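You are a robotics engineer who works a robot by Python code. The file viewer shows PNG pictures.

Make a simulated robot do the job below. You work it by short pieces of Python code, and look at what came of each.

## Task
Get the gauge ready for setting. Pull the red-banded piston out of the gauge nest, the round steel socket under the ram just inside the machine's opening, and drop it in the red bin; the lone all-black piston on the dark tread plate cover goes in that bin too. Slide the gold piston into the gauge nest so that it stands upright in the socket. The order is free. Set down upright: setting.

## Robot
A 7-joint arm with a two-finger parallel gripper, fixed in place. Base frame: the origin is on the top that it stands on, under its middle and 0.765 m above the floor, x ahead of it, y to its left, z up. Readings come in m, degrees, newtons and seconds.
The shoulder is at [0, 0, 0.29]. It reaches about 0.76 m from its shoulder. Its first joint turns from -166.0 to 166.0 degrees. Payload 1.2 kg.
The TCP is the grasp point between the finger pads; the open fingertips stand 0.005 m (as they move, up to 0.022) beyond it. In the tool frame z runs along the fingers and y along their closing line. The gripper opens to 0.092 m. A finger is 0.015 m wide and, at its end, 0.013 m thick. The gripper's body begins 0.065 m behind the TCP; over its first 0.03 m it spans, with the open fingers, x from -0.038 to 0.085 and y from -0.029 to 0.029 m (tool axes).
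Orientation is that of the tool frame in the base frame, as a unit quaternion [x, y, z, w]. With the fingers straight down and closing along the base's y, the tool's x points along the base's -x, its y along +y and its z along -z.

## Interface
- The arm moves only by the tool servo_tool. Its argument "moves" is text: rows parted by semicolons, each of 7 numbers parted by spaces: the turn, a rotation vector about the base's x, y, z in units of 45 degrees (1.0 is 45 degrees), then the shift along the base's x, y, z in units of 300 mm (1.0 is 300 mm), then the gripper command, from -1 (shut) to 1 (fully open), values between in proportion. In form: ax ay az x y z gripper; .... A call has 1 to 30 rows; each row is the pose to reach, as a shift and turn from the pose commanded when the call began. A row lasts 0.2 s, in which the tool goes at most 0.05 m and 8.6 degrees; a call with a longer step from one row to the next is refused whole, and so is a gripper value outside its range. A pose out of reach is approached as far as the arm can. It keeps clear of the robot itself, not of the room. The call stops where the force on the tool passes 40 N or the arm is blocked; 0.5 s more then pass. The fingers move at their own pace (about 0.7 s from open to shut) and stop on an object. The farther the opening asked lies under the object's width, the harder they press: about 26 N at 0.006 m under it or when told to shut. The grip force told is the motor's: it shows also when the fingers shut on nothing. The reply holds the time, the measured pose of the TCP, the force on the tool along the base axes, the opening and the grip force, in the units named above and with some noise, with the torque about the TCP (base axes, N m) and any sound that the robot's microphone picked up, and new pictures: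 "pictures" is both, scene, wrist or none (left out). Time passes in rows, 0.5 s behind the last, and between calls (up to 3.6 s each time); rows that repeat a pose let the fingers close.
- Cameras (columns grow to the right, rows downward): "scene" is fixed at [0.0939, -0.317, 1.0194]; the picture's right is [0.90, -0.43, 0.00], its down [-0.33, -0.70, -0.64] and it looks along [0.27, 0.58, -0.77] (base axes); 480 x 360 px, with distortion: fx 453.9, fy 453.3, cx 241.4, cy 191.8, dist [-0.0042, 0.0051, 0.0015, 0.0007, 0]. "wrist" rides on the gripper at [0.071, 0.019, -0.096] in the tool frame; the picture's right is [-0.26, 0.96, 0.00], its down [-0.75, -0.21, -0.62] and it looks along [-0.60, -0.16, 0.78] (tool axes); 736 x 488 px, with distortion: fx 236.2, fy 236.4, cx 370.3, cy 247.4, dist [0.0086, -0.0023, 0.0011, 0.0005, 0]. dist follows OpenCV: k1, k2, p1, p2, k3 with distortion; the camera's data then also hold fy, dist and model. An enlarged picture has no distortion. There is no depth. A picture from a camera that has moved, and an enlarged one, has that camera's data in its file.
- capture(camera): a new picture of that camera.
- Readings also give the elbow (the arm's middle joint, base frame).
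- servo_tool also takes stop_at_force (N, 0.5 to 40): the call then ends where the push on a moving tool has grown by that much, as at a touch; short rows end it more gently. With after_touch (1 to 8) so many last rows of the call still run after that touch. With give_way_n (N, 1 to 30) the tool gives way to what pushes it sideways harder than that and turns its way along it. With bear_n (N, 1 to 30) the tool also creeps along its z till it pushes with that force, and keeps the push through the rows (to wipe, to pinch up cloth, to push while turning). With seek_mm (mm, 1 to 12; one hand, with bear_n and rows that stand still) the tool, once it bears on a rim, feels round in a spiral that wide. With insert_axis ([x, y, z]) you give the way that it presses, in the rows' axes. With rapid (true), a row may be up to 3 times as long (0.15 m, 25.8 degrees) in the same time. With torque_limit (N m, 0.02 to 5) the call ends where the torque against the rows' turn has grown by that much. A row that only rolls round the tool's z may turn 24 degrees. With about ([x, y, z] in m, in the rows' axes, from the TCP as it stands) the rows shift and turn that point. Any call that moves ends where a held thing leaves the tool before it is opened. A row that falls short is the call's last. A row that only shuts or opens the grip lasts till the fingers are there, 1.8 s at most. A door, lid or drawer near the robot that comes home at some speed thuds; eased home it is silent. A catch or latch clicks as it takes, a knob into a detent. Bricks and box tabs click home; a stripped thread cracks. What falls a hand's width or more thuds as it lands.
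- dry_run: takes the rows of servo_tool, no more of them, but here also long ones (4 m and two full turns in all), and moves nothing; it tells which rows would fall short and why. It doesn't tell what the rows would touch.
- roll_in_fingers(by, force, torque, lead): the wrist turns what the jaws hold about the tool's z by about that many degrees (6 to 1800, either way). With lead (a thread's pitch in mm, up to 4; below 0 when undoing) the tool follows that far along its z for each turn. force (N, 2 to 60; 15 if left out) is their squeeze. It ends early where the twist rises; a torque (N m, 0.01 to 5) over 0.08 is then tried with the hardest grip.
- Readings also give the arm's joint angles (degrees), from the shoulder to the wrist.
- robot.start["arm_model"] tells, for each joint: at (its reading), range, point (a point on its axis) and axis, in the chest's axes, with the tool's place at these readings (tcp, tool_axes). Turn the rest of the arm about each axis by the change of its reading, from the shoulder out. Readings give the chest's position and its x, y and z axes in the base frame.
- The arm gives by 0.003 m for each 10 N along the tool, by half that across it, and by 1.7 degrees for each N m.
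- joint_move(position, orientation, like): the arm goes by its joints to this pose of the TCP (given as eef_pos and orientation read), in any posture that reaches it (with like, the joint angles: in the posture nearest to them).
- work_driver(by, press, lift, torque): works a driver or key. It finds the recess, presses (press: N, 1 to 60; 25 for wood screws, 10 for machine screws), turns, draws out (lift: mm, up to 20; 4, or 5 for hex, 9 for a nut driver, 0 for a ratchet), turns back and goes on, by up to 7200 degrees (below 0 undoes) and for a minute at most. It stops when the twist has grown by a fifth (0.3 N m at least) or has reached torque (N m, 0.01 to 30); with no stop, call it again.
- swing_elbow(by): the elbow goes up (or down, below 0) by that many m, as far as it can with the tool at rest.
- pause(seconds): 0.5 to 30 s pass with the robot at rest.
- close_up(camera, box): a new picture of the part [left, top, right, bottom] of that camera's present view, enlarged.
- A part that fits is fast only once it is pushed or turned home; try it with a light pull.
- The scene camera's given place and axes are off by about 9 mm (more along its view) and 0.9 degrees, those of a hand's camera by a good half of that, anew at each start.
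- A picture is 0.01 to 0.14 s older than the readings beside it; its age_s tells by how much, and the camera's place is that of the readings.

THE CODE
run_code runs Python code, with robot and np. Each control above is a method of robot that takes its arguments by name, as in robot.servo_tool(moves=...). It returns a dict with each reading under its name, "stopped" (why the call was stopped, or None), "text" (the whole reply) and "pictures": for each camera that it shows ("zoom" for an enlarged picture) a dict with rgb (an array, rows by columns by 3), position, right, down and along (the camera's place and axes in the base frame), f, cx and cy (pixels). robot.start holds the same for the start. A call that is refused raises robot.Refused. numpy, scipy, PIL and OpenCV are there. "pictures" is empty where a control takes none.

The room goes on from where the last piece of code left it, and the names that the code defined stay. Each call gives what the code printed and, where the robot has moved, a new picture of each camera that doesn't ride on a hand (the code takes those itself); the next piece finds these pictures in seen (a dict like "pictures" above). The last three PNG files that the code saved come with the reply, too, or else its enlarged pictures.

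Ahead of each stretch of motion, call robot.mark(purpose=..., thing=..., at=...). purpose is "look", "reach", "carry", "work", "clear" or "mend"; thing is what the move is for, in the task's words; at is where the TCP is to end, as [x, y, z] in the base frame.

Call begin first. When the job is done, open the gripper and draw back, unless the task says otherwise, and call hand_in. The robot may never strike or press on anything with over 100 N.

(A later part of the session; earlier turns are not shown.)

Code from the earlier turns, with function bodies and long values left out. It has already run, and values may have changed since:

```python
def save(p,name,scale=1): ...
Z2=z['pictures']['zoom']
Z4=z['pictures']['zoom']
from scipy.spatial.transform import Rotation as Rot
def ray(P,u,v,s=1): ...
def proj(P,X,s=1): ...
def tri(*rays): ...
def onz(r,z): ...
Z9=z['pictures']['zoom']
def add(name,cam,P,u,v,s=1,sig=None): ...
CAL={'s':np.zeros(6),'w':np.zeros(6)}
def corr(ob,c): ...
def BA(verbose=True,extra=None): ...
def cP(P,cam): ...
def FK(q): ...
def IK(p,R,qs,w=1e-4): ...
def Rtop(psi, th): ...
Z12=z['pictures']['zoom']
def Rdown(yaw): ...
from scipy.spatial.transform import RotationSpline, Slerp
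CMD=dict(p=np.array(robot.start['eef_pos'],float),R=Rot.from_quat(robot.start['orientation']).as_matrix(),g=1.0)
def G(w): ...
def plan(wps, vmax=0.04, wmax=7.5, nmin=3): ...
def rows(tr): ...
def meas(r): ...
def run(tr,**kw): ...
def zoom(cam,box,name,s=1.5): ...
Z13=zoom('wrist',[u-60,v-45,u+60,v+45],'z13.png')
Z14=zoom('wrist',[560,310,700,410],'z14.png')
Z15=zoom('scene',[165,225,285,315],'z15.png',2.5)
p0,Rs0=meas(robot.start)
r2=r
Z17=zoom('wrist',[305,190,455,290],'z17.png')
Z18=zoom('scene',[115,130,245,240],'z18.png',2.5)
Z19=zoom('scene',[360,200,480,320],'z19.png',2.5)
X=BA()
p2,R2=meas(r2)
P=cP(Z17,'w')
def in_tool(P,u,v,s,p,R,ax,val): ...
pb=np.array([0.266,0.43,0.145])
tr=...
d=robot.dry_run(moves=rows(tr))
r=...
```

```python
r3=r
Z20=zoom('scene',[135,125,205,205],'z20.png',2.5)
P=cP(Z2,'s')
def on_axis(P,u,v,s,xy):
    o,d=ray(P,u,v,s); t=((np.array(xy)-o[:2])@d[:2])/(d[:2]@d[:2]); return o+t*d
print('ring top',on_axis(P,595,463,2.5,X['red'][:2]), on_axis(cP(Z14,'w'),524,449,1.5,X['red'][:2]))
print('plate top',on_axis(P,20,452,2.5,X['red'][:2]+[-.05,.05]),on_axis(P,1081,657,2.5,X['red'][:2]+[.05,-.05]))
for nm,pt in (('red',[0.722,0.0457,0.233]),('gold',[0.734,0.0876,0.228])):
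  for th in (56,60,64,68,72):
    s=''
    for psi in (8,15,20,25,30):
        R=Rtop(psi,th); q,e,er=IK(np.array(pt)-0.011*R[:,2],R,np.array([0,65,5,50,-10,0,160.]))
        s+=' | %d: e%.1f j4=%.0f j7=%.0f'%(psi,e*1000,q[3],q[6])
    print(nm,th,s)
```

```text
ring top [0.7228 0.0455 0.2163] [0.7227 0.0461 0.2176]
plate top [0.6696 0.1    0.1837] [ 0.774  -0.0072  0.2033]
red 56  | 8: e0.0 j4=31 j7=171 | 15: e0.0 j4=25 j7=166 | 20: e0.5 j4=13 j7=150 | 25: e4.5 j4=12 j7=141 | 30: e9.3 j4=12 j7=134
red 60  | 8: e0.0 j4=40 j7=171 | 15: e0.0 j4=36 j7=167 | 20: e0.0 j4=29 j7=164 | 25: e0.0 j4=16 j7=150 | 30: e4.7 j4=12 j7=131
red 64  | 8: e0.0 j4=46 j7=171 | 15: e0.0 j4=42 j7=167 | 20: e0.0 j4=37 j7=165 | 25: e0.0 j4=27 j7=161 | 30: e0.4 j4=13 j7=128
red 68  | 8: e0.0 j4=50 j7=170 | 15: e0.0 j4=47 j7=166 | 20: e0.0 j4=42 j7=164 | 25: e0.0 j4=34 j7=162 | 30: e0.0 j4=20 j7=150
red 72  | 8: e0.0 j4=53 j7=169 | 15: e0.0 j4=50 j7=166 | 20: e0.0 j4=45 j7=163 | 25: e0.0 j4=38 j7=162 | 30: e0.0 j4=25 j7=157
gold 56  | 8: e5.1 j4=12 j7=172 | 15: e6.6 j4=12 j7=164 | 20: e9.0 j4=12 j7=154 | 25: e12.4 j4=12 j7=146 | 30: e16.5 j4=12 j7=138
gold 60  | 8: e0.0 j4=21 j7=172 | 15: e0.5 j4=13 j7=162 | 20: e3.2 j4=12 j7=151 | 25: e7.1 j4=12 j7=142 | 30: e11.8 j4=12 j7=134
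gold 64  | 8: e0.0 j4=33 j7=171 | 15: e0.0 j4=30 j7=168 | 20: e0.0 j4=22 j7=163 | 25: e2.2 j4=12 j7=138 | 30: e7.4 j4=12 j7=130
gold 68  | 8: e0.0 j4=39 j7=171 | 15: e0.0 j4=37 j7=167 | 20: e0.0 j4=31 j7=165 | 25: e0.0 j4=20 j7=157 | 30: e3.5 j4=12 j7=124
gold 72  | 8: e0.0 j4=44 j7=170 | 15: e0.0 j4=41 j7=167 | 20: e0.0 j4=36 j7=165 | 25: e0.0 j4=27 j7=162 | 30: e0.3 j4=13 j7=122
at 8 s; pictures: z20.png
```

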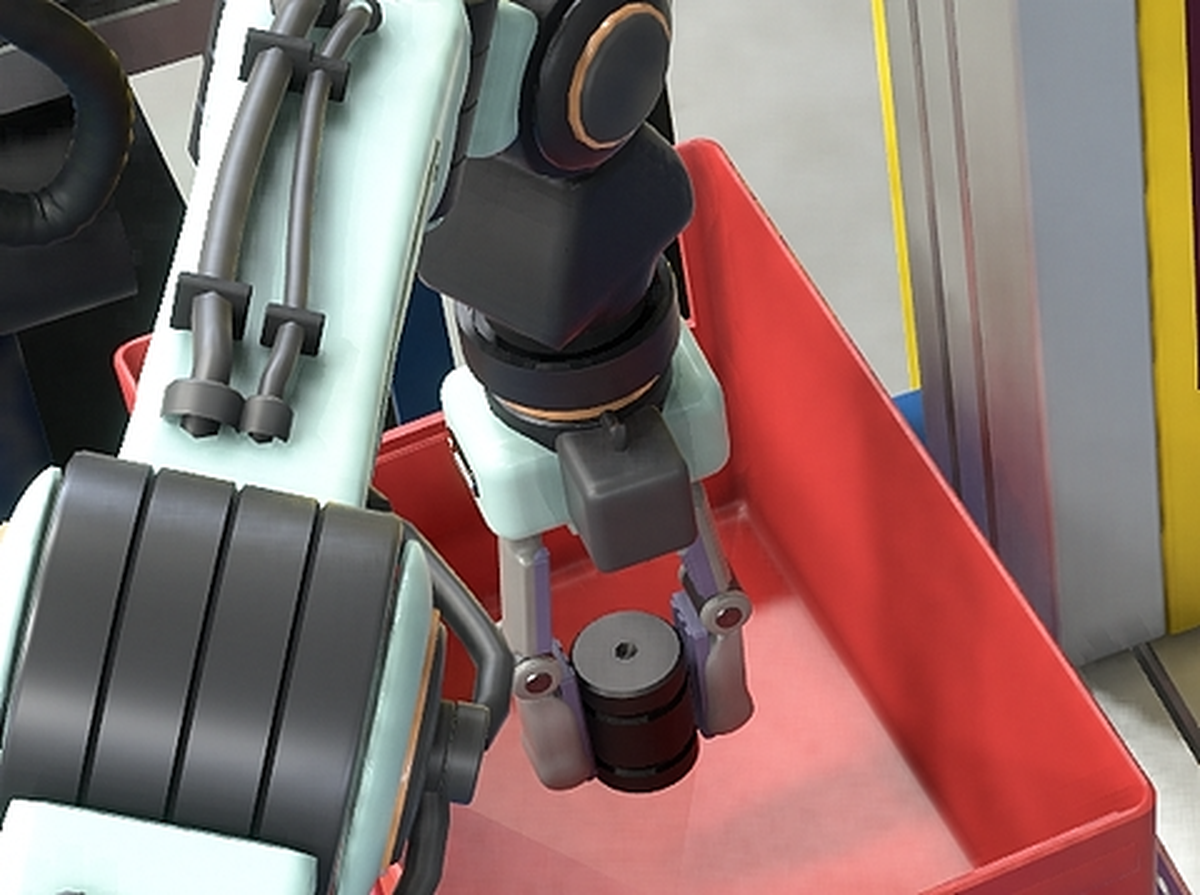

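```python
def tray(P,u,v,s,p,R):
    o,d=ray(P,u,v,s); return R.T@(o-p),R.T@d
p1,R1=np.array([0.2121,0.0704,0.2928]),Rot.from_quat([0.342,0.94,-0.001,0.001]).as_matrix()
p3,R3=meas(r3)
A,B=cP(Z15,'s'),cP(Z20,'s')
print('box low outer',tri(tray(A,555,396,2.5,p1,R1),tray(B,605,568,2.5,p3,R3)))
print('box up outer',tri(tray(A,548,320,2.5,p1,R1),tray(B,592,492,2.5,p3,R3)))
print('box up outer+y',tri(tray(A,585,217,2.5,p1,R1),tray(B,682,472,2.5,p3,R3)))
print('body corner',tri(tray(A,392,460,2.5,p1,R1),tray(B,502,538,2.5,p3,R3)))
print('piston top',tri(tray(cP(Z17,'w'),530,484,1.5,p2,R2),tray(B,626,650,2.5,p3,R3)))
print('hinges -x',in_tool(B,538,682,2.5,p3,R3,0,-0.011),in_tool(B,729,615,2.5,p3,R3,0,-0.011))
def slerp(Ra,Rb,t): return Slerp([0,1],Rot.from_matrix([Ra,Rb]))(t).as_matrix()
Rn=Rtop(20,64); pred=np.array([0.722,0.0457,0.233])
ppre=pred-0.011*Rn[:,2]-0.065*Rn[:,2]+[0,0,0.012]; print(ppre)
Ra=Rdown(-90)
wps=[([0.266,0.415,0.235],slerp(Ra,Rn,0.03),G(0.05)),([0.32,0.32,0.31],slerp(Ra,Rn,0.3),G(0.048)),([0.48,0.12,0.32],slerp(Ra,Rn,0.75),G(0.044)),(ppre,Rn,G(0.04))]
CMD['g']=G(0.05)
tr=plan(wps); print(len(tr))
qq=np.array(r3['joint angles'])
for p,R,g in tr:
    qq,e,er=IK(p,R,qq); print(p,R[:,2].round(2),qq.round(0),round(e,4))
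tr=[(CMD['p'],CMD['R'],G(0.05))]+tr
print(robot.dry_run(moves=rows(tr))['text'])
```

```text
box low outer (array([-0.0371, -0.0093, -0.0768]), [0.0002, 0.0002])
box up outer (array([-0.0367, -0.0092, -0.0998]), [0.0002, 0.0002])
box up outer+y (array([-0.0373,  0.0107, -0.0986]), [0.0008, 0.0008])
body corner (array([-0.0136, -0.0245, -0.0705]), [0.0002, 0.0002])
piston top (array([-0.0013,  0.0011, -0.0084]), [0.0006, 0.0006])
hinges -x [-0.011  -0.0224 -0.0192] [-0.011   0.0226 -0.0196]
[0.6578 0.0223 0.2783]
20
[0.266  0.4297 0.158 ] [ 0.  0. -1.] [-53.  55.  19.  59.  35.  63. 122.] 0.0
[0.266  0.4272 0.1838] [ 0.    0.01 -1.  ] [-53.  52.  18.  59.  36.  66. 121.] 0.0
[0.266  0.4192 0.2219] [ 0.01  0.02 -1.  ] [-53.  48.  17.  59.  37.  69. 120.] 0.0
[0.2701 0.4027 0.2564] [ 0.04  0.06 -1.  ] [-50.  41.  20.  64.  38.  67. 122.] 0.0
[0.284  0.3773 0.2819] [ 0.1   0.13 -0.99] [-41.  34.  27.  74.  36.  61. 127.] 0.0
[0.3005 0.3503 0.2997] [ 0.17  0.19 -0.97] [-31.  27.  33.  82.  31.  55. 134.] 0.0
[0.3194 0.321  0.3099] [ 0.24  0.25 -0.94] [-21.  22.  36.  90.  24.  49. 141.] 0.0
[0.3406 0.2885 0.313 ] [ 0.31  0.29 -0.9 ] [-12.  17.  37.  97.  15.  42. 146.] 0.0
[0.3623 0.2563 0.3153] [ 0.38  0.33 -0.86] [ -5.  14.  36. 103.   7.  35. 150.] 0.0
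[0.3849 0.2246 0.3171] [ 0.45  0.35 -0.82] [  1.  12.  33. 106.   1.  29. 151.] 0.0
[0.4086 0.1937 0.3185] [ 0.51  0.37 -0.78] [  6.  11.  31. 108.  -3.  24. 152.] 0.0
[0.4339 0.1641 0.3194] [ 0.57  0.38 -0.73] [ 11.  13.  29. 108.  -7.  19. 152.] 0.0
[0.4612 0.1363 0.3199] [ 0.62  0.38 -0.68] [ 14.  15.  27. 107. -10.  15. 153.] 0.0
[0.4911 0.1114 0.3197] [ 0.67  0.38 -0.63] [ 16.  19.  25. 104. -11.  11. 153.] 0.0
[0.5227 0.089  0.316 ] [ 0.72  0.37 -0.59] [ 18.  24.  24.  99. -12.   8. 153.] 0.0
[0.5553 0.0689 0.309 ] [ 0.76  0.36 -0.55] [ 19.  30.  23.  94. -13.   6. 153.] 0.0
[0.5888 0.0512 0.2999] [ 0.79  0.34 -0.51] [ 19.  37.  23.  87. -13.   5. 154.] 0.0
[0.6229 0.0356 0.2895] [ 0.82  0.33 -0.47] [ 19.  44.  22.  78. -12.   5. 154.] 0.0
[0.6461 0.0265 0.2821] [ 0.84  0.31 -0.45] [ 18.  49.  22.  71. -12.   5. 155.] 0.0
[0.6578 0.0223 0.2783] [ 0.84  0.31 -0.44] [ 17.  51.  22.  67. -12.   6. 155.] 0.0
every row is in reach
at 8 s; pictures: scene
```

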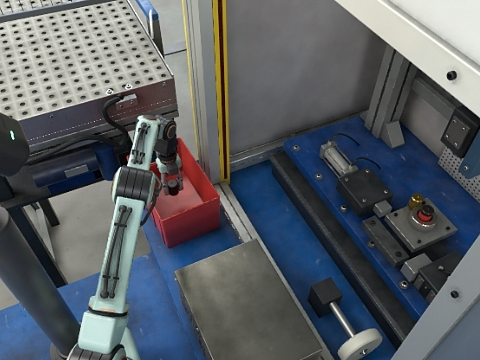

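```python
robot.mark(purpose='clear',thing='all-black piston',at=CMD['p'].tolist())
r=run([(CMD['p'],CMD['R'],G(0.05))])
tr=plan(wps)
robot.mark(purpose='reach',thing='red-banded piston',at=(pred-0.011*Rn[:,2]).tolist())
r4=r=run(tr)
W4=robot.capture(camera='wrist')['pictures']['wrist']; save(W4,'w4.png',1.5)
u,v=proj(cP(W4,'w'),[0.725,0.06,0.22]); print(u,v)
Z21=zoom('wrist',[u-90,v-60,u+90,v+60],'z21.png')
Z22=zoom('scene',[115,130,245,240],'z22.png',1.5)
```

```text
clock: 9.1
eef_pos: [0.2665, 0.4293, 0.1438]
orientation: [0.706, 0.708, 0.001, 0.0]
contact_force: [-0.4, -0.7, 0.2]
mean force: [-0.17, 0.01, -0.56]
torque: [0.0, 0.0, 0.01]
opening: 0.0501
grasp_force: 0.1
joint angles: [-52.1, 56.4, 19.9, 60.0, 35.0, 60.5, 122.0]
elbow: [0.1514, 0.2103, 0.4316]
joints allow a turn about the tool's z of: [90.0, -360.0]
chest position: [0.0008, 0.0003, 0.2906]
chest axes: [[1.0, 0.0, 0.0], [0.0, 1.0, 0.0], [0.0, 0.0, 1.0]]
err [ 0.0005 -0.0007 -0.0012] [ 0.081  -0.081   0.1621]
clock: 13.8
eef_pos: [0.657, 0.0207, 0.2776]
orientation: [0.836, 0.147, 0.52, -0.091]
contact_force: [0.2, 0.4, 0.1]
torque: [0.03, 0.01, 0.0]
opening: 0.0402
grasp_force: 0.1
joint angles: [20.0, 52.2, 27.8, 67.5, -8.6, 6.3, 151.5]
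elbow: [0.2358, -0.0716, 0.4471]
joints allow a turn about the tool's z of: [110.0, -360.0]
chest position: [0.0008, 0.0003, 0.2906]
chest axes: [[1.0, 0.0, 0.0], [0.0, 1.0, 0.0], [0.0, 0.0, 1.0]]
err [-0.0008 -0.0016 -0.0007] [-0.1223  0.2145 -0.0805]
364.2891513691632 201.54483307022508
at 14 s; pictures: scene, w4.png, z21.png, z22.png
```

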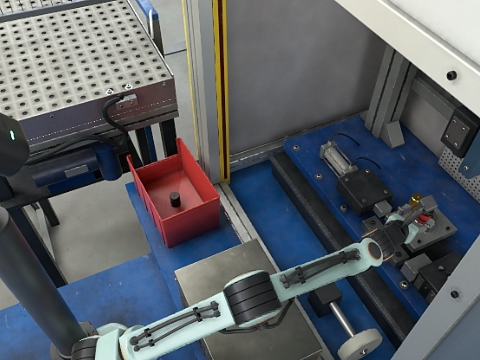

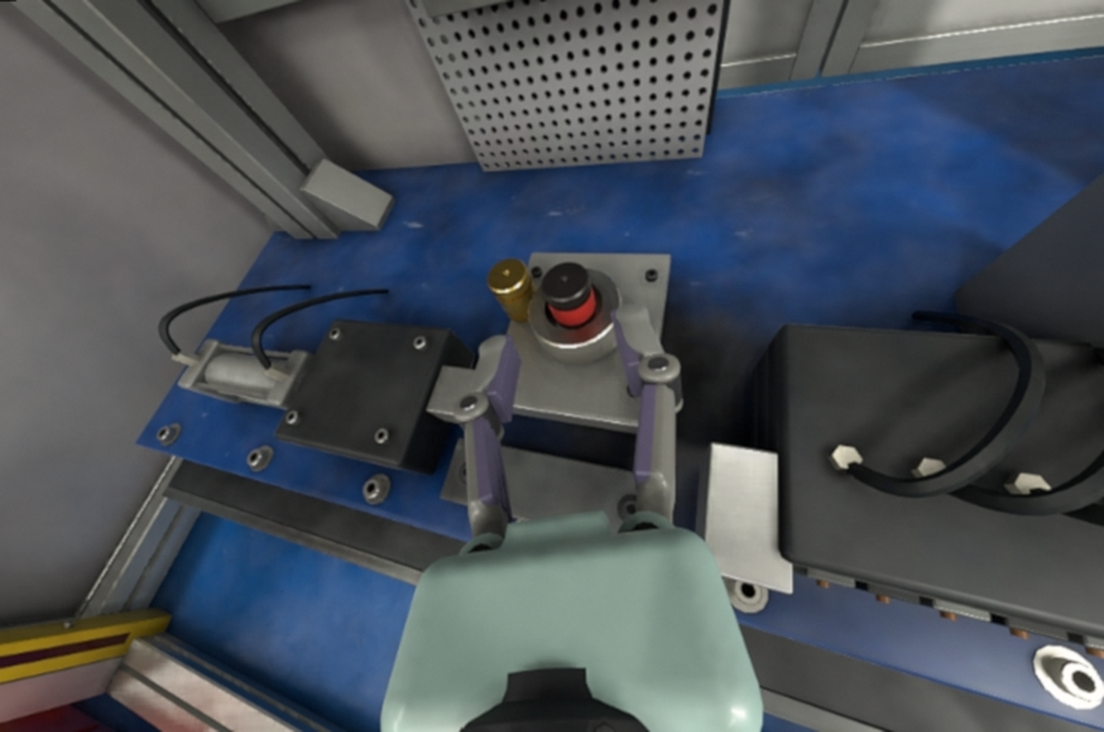

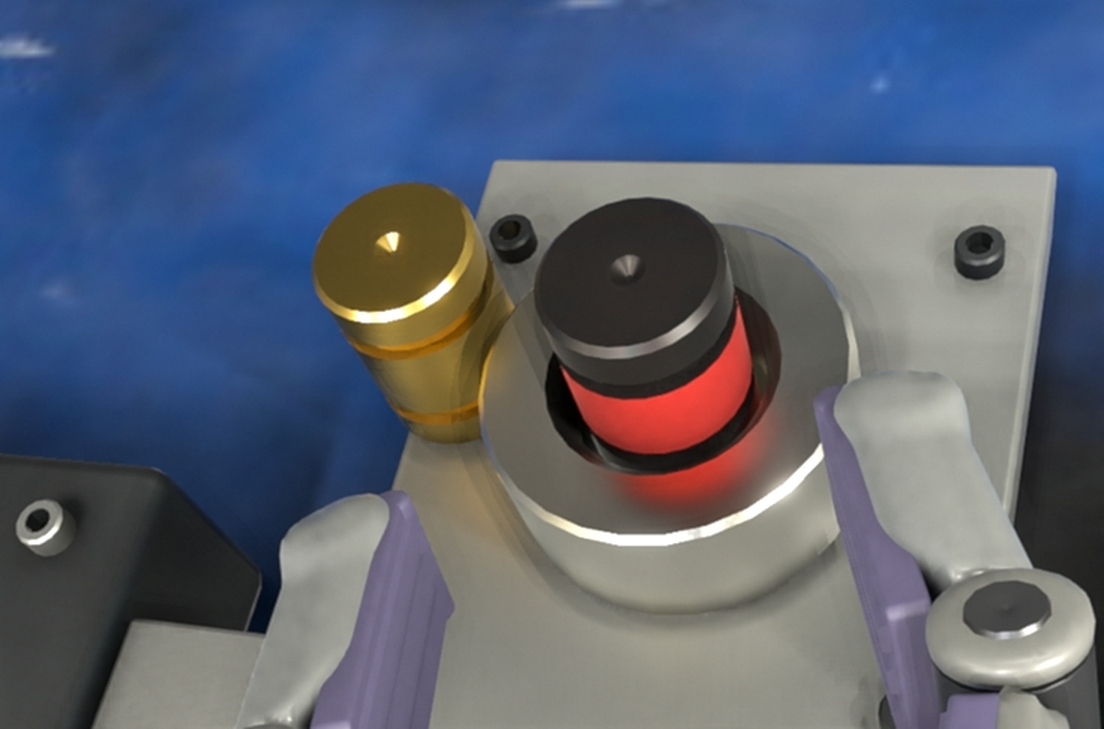

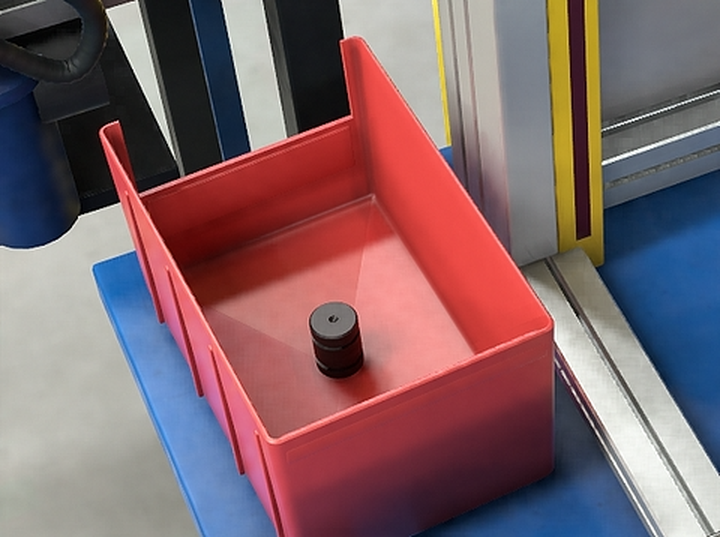

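```python
add('gold','w',Z21,390,243,1.5,0.002); add('red','w',Z21,627,268,1.5,0.002)
add('ps_fr','w',Z21,981,242,1.5,0.002)
add('ps_fl','w',Z21,510,230,1.5,0.002); add('ps_fl','s',Z2,586,255,2.5)
add('perf','w',W4,484,171,1.5,0.004)
add('bbs1','w',W4,334,333,1.5,0.004)
add('bolt','w',W4,749,592,1.5,0.005)
add('vB','w',W4,711,444,1.5,0.005)
add('vC','w',W4,846,457,1.5,0.008)
Z23=zoom('scene',[380,185,450,255],'z23.png',2.5)
Z24=zoom('wrist',[295,200,465,300],'z24.png')
X=BA()
```

```text
s [ 0.0041  0.0031 -0.0011] [ 0.1641  0.4037 -0.0233] w [-0.0037 -0.0004 -0.0092] [ 0.0646 -0.0716 -0.1737]
bbs1 [0.6854 0.2057 0.224 ] [0.0019 0.002  0.0029] [0.1, 0.3, 0.3]
binA [0.3447 0.3088 0.1903] [0.0021 0.0059 0.0067] [0.5, 0.5]
binF [0.3452 0.321  0.0562] [0.0032 0.01   0.0134] [0.3, 0.3]
black [0.2074 0.0638 0.2366] [0.0011 0.0013 0.0024] [0.2, 0.5, 0.8]
blkb [ 0.4422 -0.0098  0.1345] [0.0027 0.0014 0.0058] [0.1, 0.1]
bluecorner [0.6825 0.005  0.427 ] [0.0023 0.0013 0.0022] [0.5, 0.5]
bolt [ 0.5952 -0.0595  0.1855] [0.0016 0.0007 0.0024] [0.2, 0.7, 1.4]
bs_l [0.6174 0.0853 0.2064] [0.0017 0.001  0.0025] [0.4, 0.5]
bs_r [ 0.6173 -0.0039  0.2063] [0.0017 0.0007 0.0023] [0.6, 1.0, 0.6]
coverA [ 0.3678 -0.1066  0.1981] [0.0015 0.0008 0.0027] [0.9, 0.9, 0.8]
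coverB [0.3671 0.1621 0.1972] [0.0012 0.0011 0.0027] [0.2, 0.8, 0.6]
coverC [0.1792 0.1605 0.1995] [0.0011 0.0016 0.0042] [0.3, 0.3]
gold [0.7337 0.0863 0.2334] [0.0017 0.0013 0.0024] [0.5, 0.5, 0.6, 0.5]
hinge [ 0.3132 -0.1437  0.4747] [0.0016 0.0011 0.002 ] [0.2, 0.2]
nut [ 0.4631 -0.1298  0.1253] [0.0023 0.0008 0.0039] [0.1, 0.1]
perf [0.8955 0.1806 0.1821] [0.0045 0.003  0.0041] [0.5, 1.1, 0.7]
ps_fl [0.7611 0.0837 0.2026] [0.0353 0.0225 0.0442] [0.1, 0.1]
ps_fr [0.7632 0.0038 0.2007] [0.0021 0.001  0.0027] [0.8, 0.6, 0.4]
ps_nl [0.6821 0.0844 0.2007] [0.002  0.0012 0.0027] [0.4, 0.6]
ps_nr [0.682  0.0042 0.2009] [0.002  0.0009 0.0024] [0.8, 0.5, 0.4]
ramLL [0.6846 0.0329 0.4632] [0.0022 0.0014 0.0021] [0.0, 0.0]
ramLR [0.6848 0.0552 0.4632] [0.0022 0.0015 0.0022] [0.1, 0.1]
ramUL [0.6854 0.0335 0.4988] [0.0021 0.0014 0.0021] [0.4, 0.4]
ramUR [0.6854 0.0554 0.4987] [0.0021 0.0015 0.0021] [0.2, 0.2]
red [0.723  0.0444 0.2438] [0.0018 0.0012 0.0025] [0.4, 0.3, 0.1]
vA [ 0.6015 -0.0347  0.2308] [0.0026 0.0009 0.0032] [0.7, 0.7]
vB [ 0.6503 -0.0351  0.2308] [0.0018 0.0008 0.0024] [0.8, 0.6, 0.3]
vC [ 0.6516 -0.0786  0.2397] [0.002  0.0008 0.0024] [0.6, 0.6, 0.6]
at 14 s; pictures: z23.png, z24.png
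```

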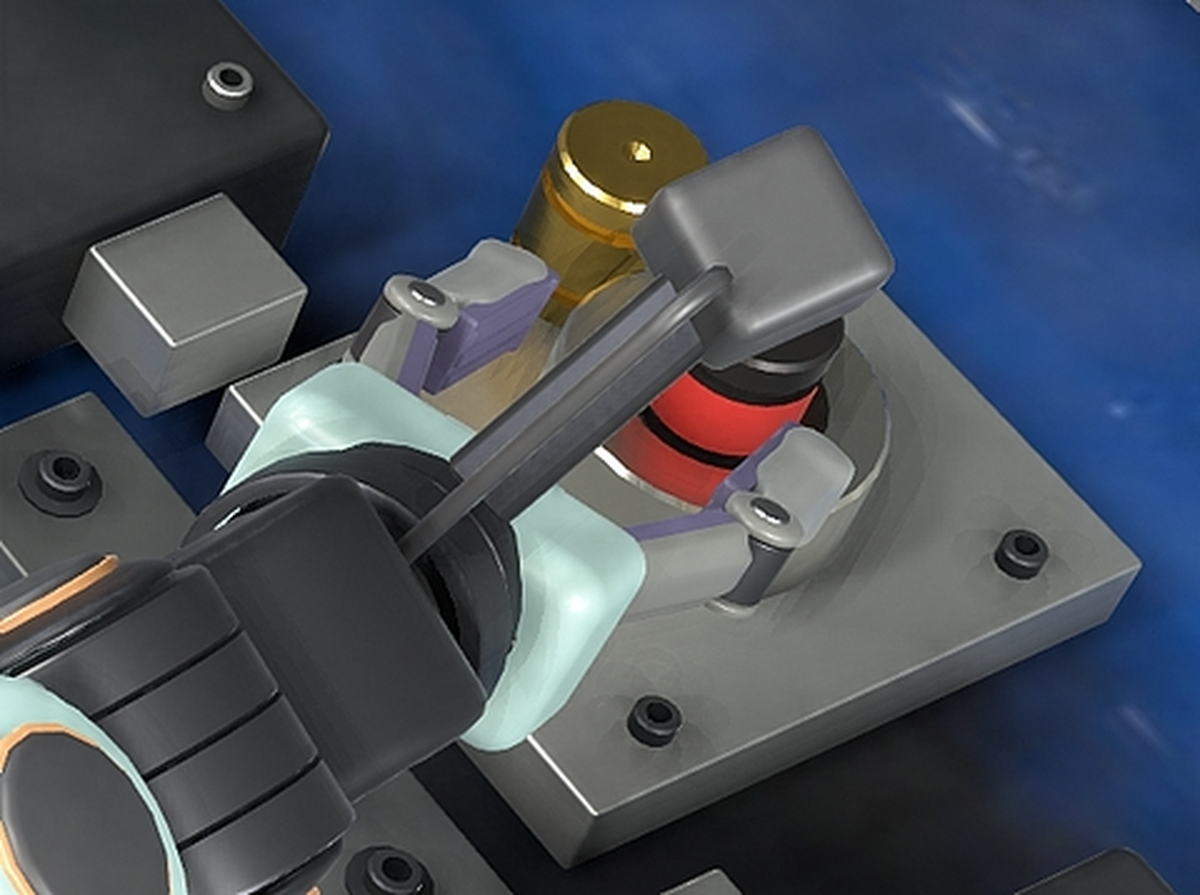

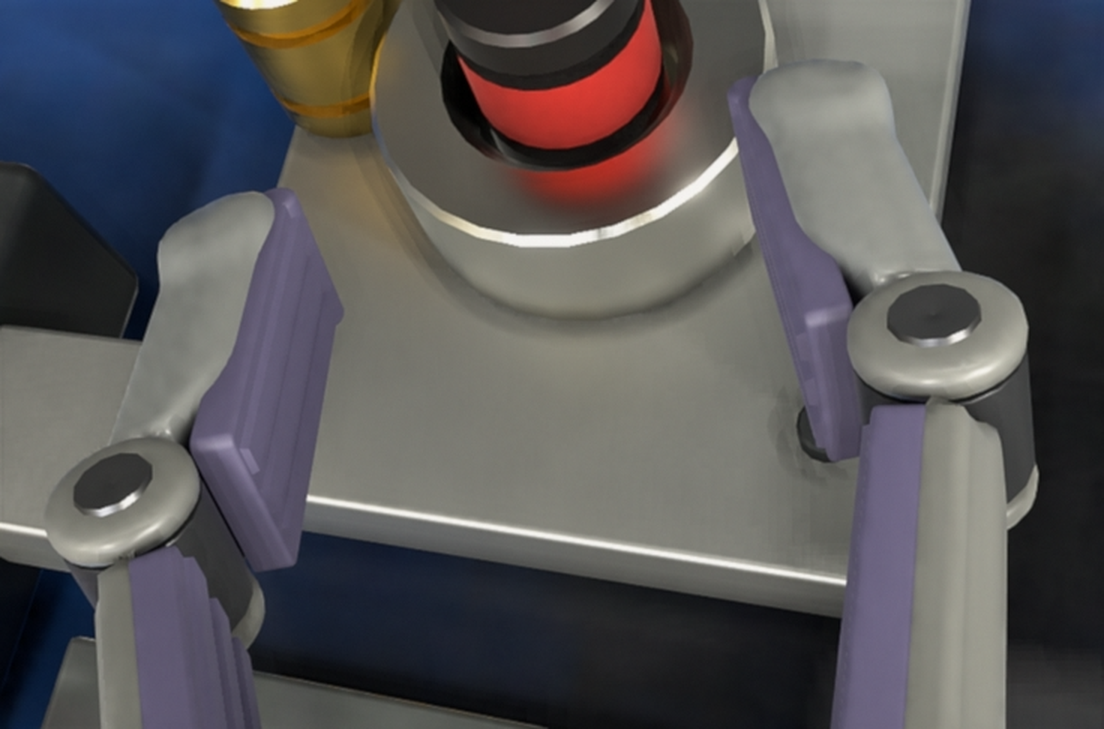

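```python
p4,R4=meas(r4)
add('hL4','s',Z23,422,292,2.5); add('hL4','w',Z24,113,484,1.5,0.002)
add('hR4','s',Z23,769,509,2.5); add('hR4','w',Z24,933,315,1.5,0.002)
def extra(X):
    a=R4.T@(X['hL4']-p4); b=R4.T@(X['hR4']-p4); h=Rs0.T@(X['hinge']-p0)
    return [(a[0]-b[0])/1e-4,(a[1]+b[1])/4e-4,(a[2]-b[2])/2e-4,(h[0]-a[0])/3e-4,(a[0]-0.011)/1.5e-3,(X['ps_fl'][2]-X['ps_nl'][2])/3e-4,(X['ps_fr'][2]-X['ps_nr'][2])/3e-4]
X=BA(verbose=False,extra=extra); print(CAL)
for k in ('red','gold','ps_nr','ps_nl','ps_fr','ps_fl','black'): print(k,X[k])
print('nest from screws',np.mean([X[k] for k in ('ps_nr','ps_nl','ps_fr','ps_fl')],axis=0))
print(R4.T@(X['hL4']-p4),R4.T@(X['hR4']-p4))
def circ(P,pts,s,z):
    Q=np.array([onz(ray(P,u,v,s),z)[:2] for u,v in pts])
    sol=np.linalg.lstsq(np.c_[2*Q,np.ones(len(Q))],(Q**2).sum(1),rcond=None)[0]
    return sol[:2],np.sqrt(sol[2]+sol[:2]@sol[:2])
P=cP(Z21,'w')
print('red top',circ(P,[(535,290),(640,197),(734,272),(620,359),(560,235),(700,330)],1.5,X['red'][2]-0.001))
print('gold top',circ(P,[(314,270),(412,182),(478,235),(375,323),(345,207),(445,297)],1.5,X['gold'][2]-0.001))
for zz in (0.216,0.218,0.22,0.222):
    print(zz,'inner',circ(P,[(545,385),(570,447),(650,474),(740,440),(780,360),(760,305)],1.5,zz),'outer',circ(P,[(479,400),(520,502),(640,547),(780,503),(859,365),(820,270),(745,226),(510,315)],1.5,zz))
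for zz in (0.194,0.196,0.198): print(zz,'base',circ(P,[(560,568),(620,601),(690,612),(760,597),(820,556)],1.5,zz))
print('pad tips',in_tool(cP(Z24,'w'),293,192,1.5,p4,R4,0,0.0075),in_tool(cP(Z24,'w'),731,88,1.5,p4,R4,0,0.0075),in_tool(cP(Z24,'w'),342,318,1.5,p4,R4,0,-0.0075))
```

```text
{'s': array([ 0.0007,  0.002 , -0.0015,  0.0037,  0.0109,  0.0043]), 'w': array([-0.0027, -0.0004, -0.0113,  0.0014, -0.0041,  0.0022])}
red [0.7223 0.043  0.2458]
gold [0.7332 0.0849 0.2354]
ps_nr [0.6811 0.0031 0.2027]
ps_nl [0.6817 0.0833 0.2027]
ps_fr [0.7621 0.0024 0.2027]
ps_fl [0.7621 0.0832 0.2027]
black [0.2071 0.0655 0.2384]
nest from screws [0.7218 0.043  0.2027]
[ 0.0102 -0.0307 -0.0191] [ 0.0102  0.0305 -0.0191]
red top (array([0.7218, 0.0423]), np.float64(0.013357347119744845))
gold top (array([0.7326, 0.0846]), np.float64(0.01313783549836266))
0.216 inner (array([0.7262, 0.0453]), np.float64(0.018189502908513205)) outer (array([0.7252, 0.0447]), np.float64(0.02919380443367769))
0.218 inner (array([0.7249, 0.0446]), np.float64(0.017986606657126366)) outer (array([0.7239, 0.044 ]), np.float64(0.02886815982907309))
0.22 inner (array([0.7236, 0.044 ]), np.float64(0.0177837104057841)) outer (array([0.7226, 0.0433]), np.float64(0.028542515224451826))
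0.222 inner (array([0.7223, 0.0433]), np.float64(0.01758081415438058)) outer (array([0.7213, 0.0426]), np.float64(0.028216870619836933))
0.194 base (array([0.7255, 0.0439]), np.float64(0.029523494084940448))
0.196 base (array([0.7244, 0.0433]), np.float64(0.029230163680580644))
0.198 base (array([0.7232, 0.0427]), np.float64(0.028936833276239637))
pad tips [ 0.0075 -0.0218  0.0219] [0.0075 0.0209 0.0221] [-0.0075 -0.0218  0.0208]
at 14 s; pictures: none, as the robot has not moved
```

```python
NEST=np.array([0.7222,0.0432])
Rr=Rtop(23,64); cr=np.r_[NEST,0.2375]; pr=cr-0.0115*Rr[:,2]
tr=plan([(pr-0.028*Rr[:,2]+[0,0,0.003],Rr,G(0.037)),(pr,Rr,G(0.037))],vmax=0.015)
print(len(tr),pr); d=robot.dry_run(moves=rows(tr)); print(d['text'])
if 'every row' in d['text']:
    robot.mark(purpose='reach',thing='red-banded piston',at=pr.tolist())
    r5=r=run(tr)
    Z25=zoom('wrist',[275,175,475,308],'z25.png')
    Z26=zoom('scene',[390,180,460,250],'z26.png',2.5)
```

```text
7 [0.7127 0.0392 0.2425]
every row is in reach
clock: 15.6
eef_pos: [0.713, 0.0404, 0.2433]
orientation: [0.832, 0.17, 0.517, -0.106]
contact_force: [1.0, -0.4, 0.0]
torque: [0.01, 0.0, 0.04]
opening: 0.0371
grasp_force: 0.2
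joint angles: [11.4, 72.0, 27.8, 33.7, -9.1, 21.0, 148.4]
elbow: [0.2844, -0.0414, 0.3533]
joints allow a turn about the tool's z of: [100.0, -360.0]
chest position: [0.0008, 0.0003, 0.2906]
chest axes: [[1.0, 0.0, 0.0], [0.0, 1.0, 0.0], [0.0, 0.0, 1.0]]
err [0.0003 0.0012 0.0008] [-0.0777  0.271   0.1178]
at 16 s; pictures: scene, z25.png, z26.png
```

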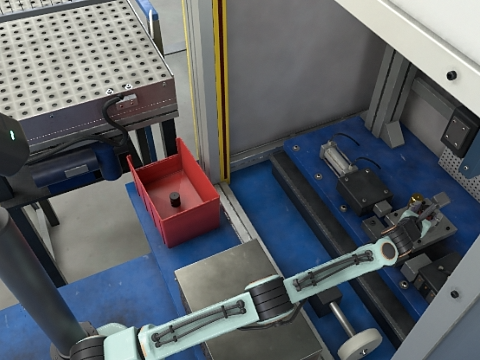

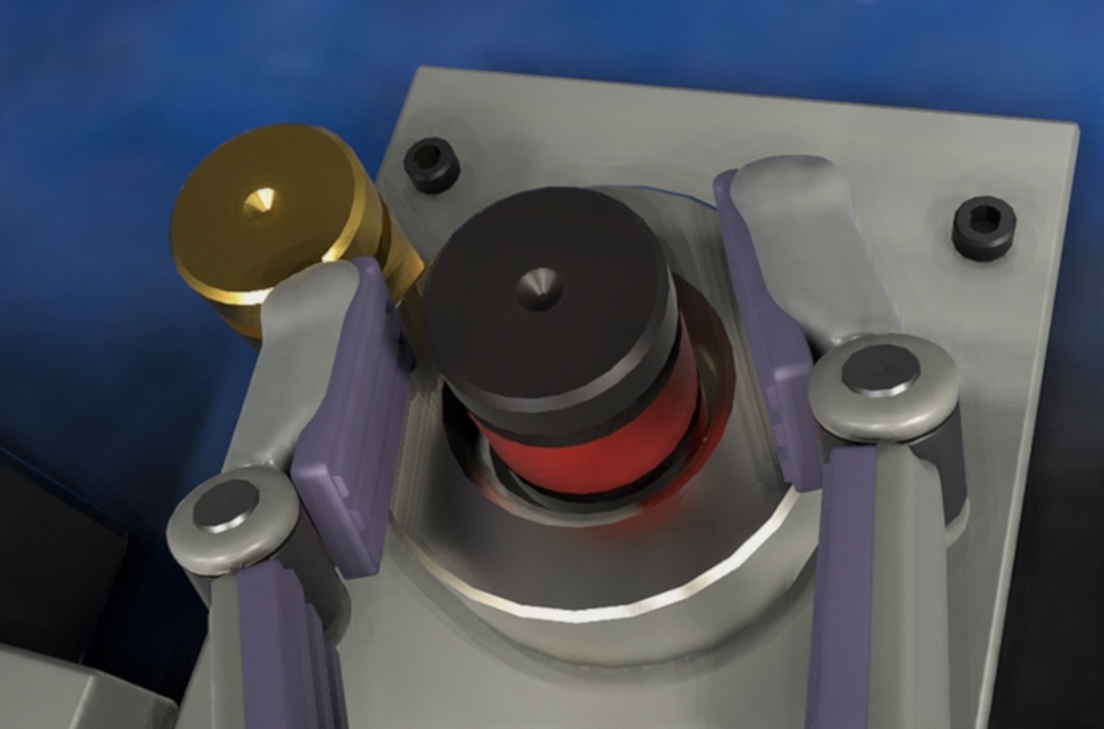

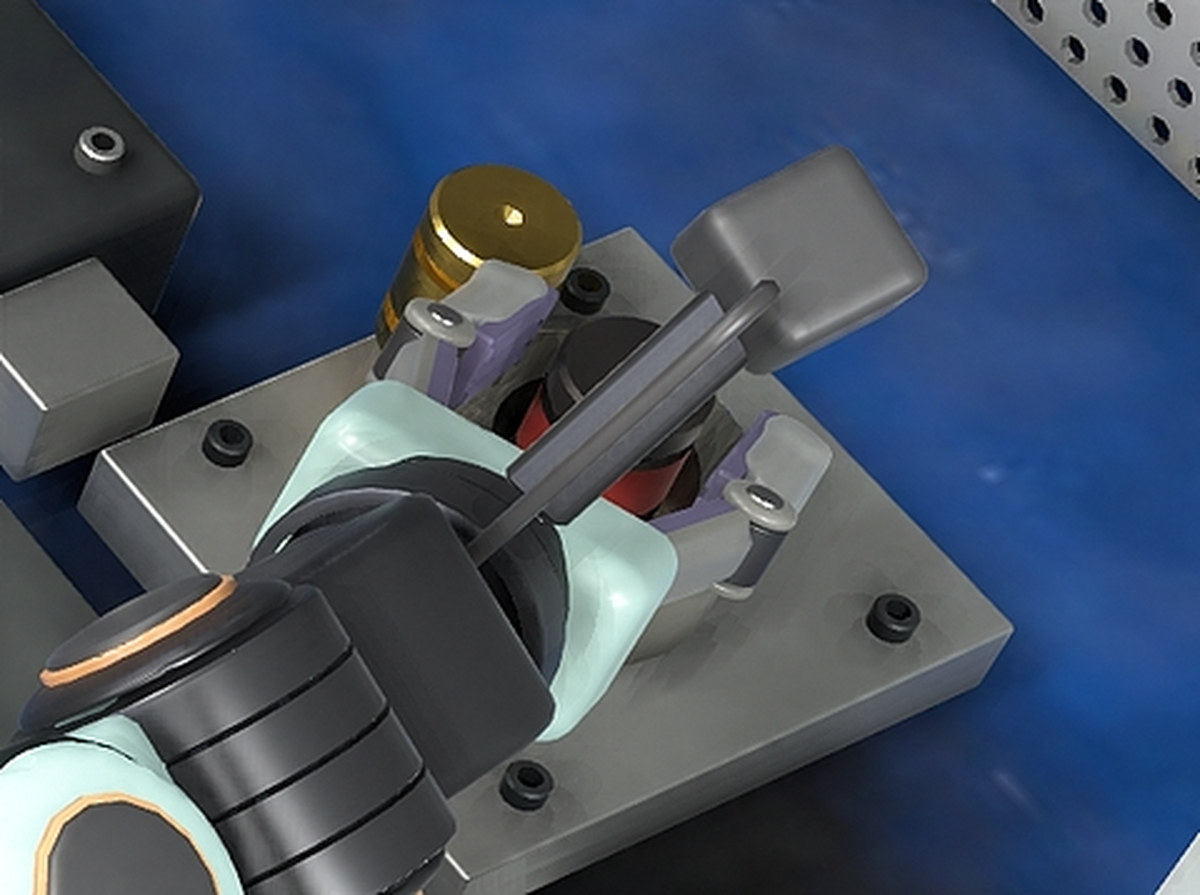

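```python
p5,R5=meas(r5)
add('gold','w',Z25,260,203,1.5,0.002); add('red','w',Z25,540,289,1.5,0.002)
add('ps_fr','w',Z25,986,218,1.5,0.002); add('ps_fl','w',Z25,429,156,1.5,0.002)
X=BA(verbose=False,extra=extra); print(CAL)
for k in ('red','gold','ps_nr','ps_nl','ps_fr','ps_fl','black'): print(k,X[k])
print('red top in tool',R5.T@(X['red']-p5))
P=cP(Z25,'w')
print('red top',circ(P,[(424,310),(555,186),(679,300),(530,413),(465,225),(640,370)],1.5,X['red'][2]-0.001))
print('gold top',circ(P,[(170,235),(285,124),(366,185),(240,305),(205,155)],1.5,X['gold'][2]-0.001))
for zz in (0.218,0.22,0.222):
    print(zz,'inner',circ(P,[(443,415),(480,493),(580,527),(680,487),(734,380),(700,292)],1.5,zz),'outer',circ(P,[(390,525),(470,598),(580,623),(700,592),(797,505),(640,186),(700,200)],1.5,zz))
print('pad tips',in_tool(P,376,262,1.5,p5,R5,0,0.0075),in_tool(P,716,180,1.5,p5,R5,0,0.0075))
```

```text
{'s': array([ 0.0013,  0.002 , -0.0001,  0.0033,  0.0104,  0.0031]), 'w': array([-0.0024, -0.0004, -0.0116, -0.0002, -0.0053,  0.0017])}
red [0.7196 0.0426 0.2482]
gold [0.7305 0.084  0.2379]
ps_nr [0.6805 0.003  0.2038]
ps_nl [0.6803 0.083  0.2041]
ps_fr [0.7604 0.0029 0.2038]
ps_fl [0.7601 0.0829 0.2041]
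black [0.2075 0.0652 0.2382]
red top in tool [0.0074 0.0006 0.004 ]
red top (array([0.7193, 0.0422]), np.float64(0.012981112022267162))
gold top (array([0.7298, 0.084 ]), np.float64(0.012740390108037652))
0.218 inner (array([0.722 , 0.0454]), np.float64(0.01813376853986225)) outer (array([0.7215, 0.0448]), np.float64(0.028896975526890484))
0.22 inner (array([0.7212, 0.0447]), np.float64(0.017875713903942332)) outer (array([0.7207, 0.0441]), np.float64(0.028485753861531047))
0.222 inner (array([0.7204, 0.0441]), np.float64(0.017617659268049164)) outer (array([0.7199, 0.0435]), np.float64(0.028074532196185522))
pad tips [ 0.0075 -0.0182  0.0162] [0.0075 0.0194 0.0166]
at 16 s; pictures: none, as the robot has not moved
```

```python
for nm,Z,p,R in (('Z24',Z24,p4,R4),('Z21',Z21,p4,R4),('Z25',Z25,p5,R5),('Z17',Z17,p2,R2),('Z12',Z12,p0,Rs0),('Z13',Z13,p1,R1)):
    print(nm,R.T@(Z['position']-p),R.T@Z['along'],R.T@Z['right'],Z['f'],Z['cx'],Z['cy'],Z['age_s'])
print(in_tool(cP(Z24,'w'),293,192,1.5,p4,R4,0,0.0075),in_tool(cP(Z24,'w'),113,484,1.5,p4,R4,0,0.0102),in_tool(cP(Z25,'w'),226,504,1.5,p5,R5,0,0.0102),in_tool(cP(Z25,'w'),881,370,1.5,p5,R5,0,0.0102))
c=robot.capture(camera='wrist'); print(c['text'],c.keys()); print(c['pictures']['wrist']['position'],Z25['position'])
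```

```text
Z24 [ 0.0724  0.0188 -0.0949] [-0.6027 -0.163   0.7811] [-0.26    0.9656  0.0009] 1023.8 326.1 232.1 0.075
Z21 [ 0.0724  0.0188 -0.0949] [-0.6027 -0.163   0.7811] [-0.26    0.9656  0.0009] 959.0 393.6 427.3 0.075
Z25 [ 0.0693  0.0187 -0.0951] [-0.6021 -0.1628  0.7816] [-0.2609  0.9653  0.0001] 865.2 351.0 264.8 0.073
Z17 [ 0.0707  0.0201 -0.0975] [-0.6033 -0.1645  0.7804] [-0.263   0.9648  0.    ] 1150.5 320.9 279.3 0.087
Z12 [ 0.0705  0.0186 -0.0947] [-0.6041 -0.1626  0.7802] [-0.2616  0.9651 -0.0016] 1046.8 767.2 55.3 0.084
Z13 [ 0.0703  0.0196 -0.0942] [-0.6032 -0.164   0.7805] [-0.2628  0.9649 -0.0004] 1278.1 380.5 596.4 0.097
[ 0.0075 -0.0216  0.0214] [ 0.0102 -0.0306 -0.0195] [ 0.0102 -0.0271 -0.0226] [ 0.0102  0.0286 -0.0228]
taken dict_keys(['stopped', 'text', 'taken', 'pictures'])
[0.6702 0.0017 0.3475] [0.6702 0.0017 0.3475]
at 16 s; pictures: none, as the robot has not moved
```

```python
robot.mark(purpose='reach',thing='red-banded piston',at=pr.tolist())
r6=r=run([(pr,Rr,-1.0)])
Z27=zoom('wrist',[275,175,475,308],'z27.png')
if 0.022<r['opening']<0.03:
    pu=pr+[0,0,0.032]
    robot.mark(purpose='work',thing='red-banded piston',at=pu.tolist())
    tr=plan([(pu,Rr,-1.0)],vmax=0.008)
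    r7=r=run(tr)
    Z28=zoom('wrist',[275,175,475,308],'z28.png')
    Z29=zoom('scene',[390,175,460,245],'z29.png',2.5)
```

```text
clock: 16.4
eef_pos: [0.7131, 0.0405, 0.2435]
orientation: [0.831, 0.17, 0.519, -0.106]
contact_force: [-0.2, -0.2, 0.1]
mean force: [0.16, 0.13, 0.2]
torque: [0.05, -0.02, -0.01]
opening: 0.0258
grasp_force: 26.0
joint angles: [11.4, 72.0, 27.8, 33.7, -9.1, 21.0, 148.4]
elbow: [0.2844, -0.0414, 0.3533]
joints allow a turn about the tool's z of: [100.0, -360.0]
chest position: [0.0008, 0.0003, 0.2906]
chest axes: [[1.0, 0.0, 0.0], [0.0, 1.0, 0.0], [0.0, 0.0, 1.0]]
err [0.0004 0.0013 0.001 ] [-0.0269  0.021   0.113 ]
clock: 18.0
eef_pos: [0.7122, 0.0389, 0.272]
orientation: [0.832, 0.17, 0.518, -0.106]
contact_force: [-0.2, 0.2, -1.2]
torque: [-0.01, 0.01, 0.03]
opening: 0.0258
grasp_force: 26.2
joint angles: [10.8, 70.2, 28.6, 30.4, -7.6, 25.7, 148.9]
elbow: [0.2799, -0.0386, 0.3646]
joints allow a turn about the tool's z of: [80.0, -360.0]
chest position: [0.0008, 0.0003, 0.2906]
chest axes: [[1.0, 0.0, 0.0], [0.0, 1.0, 0.0], [0.0, 0.0, 1.0]]
err [-0.0005 -0.0003 -0.0025] [-0.0583  0.1756  0.1057]
at 18 s; pictures: scene, z27.png, z28.png, z29.png
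```

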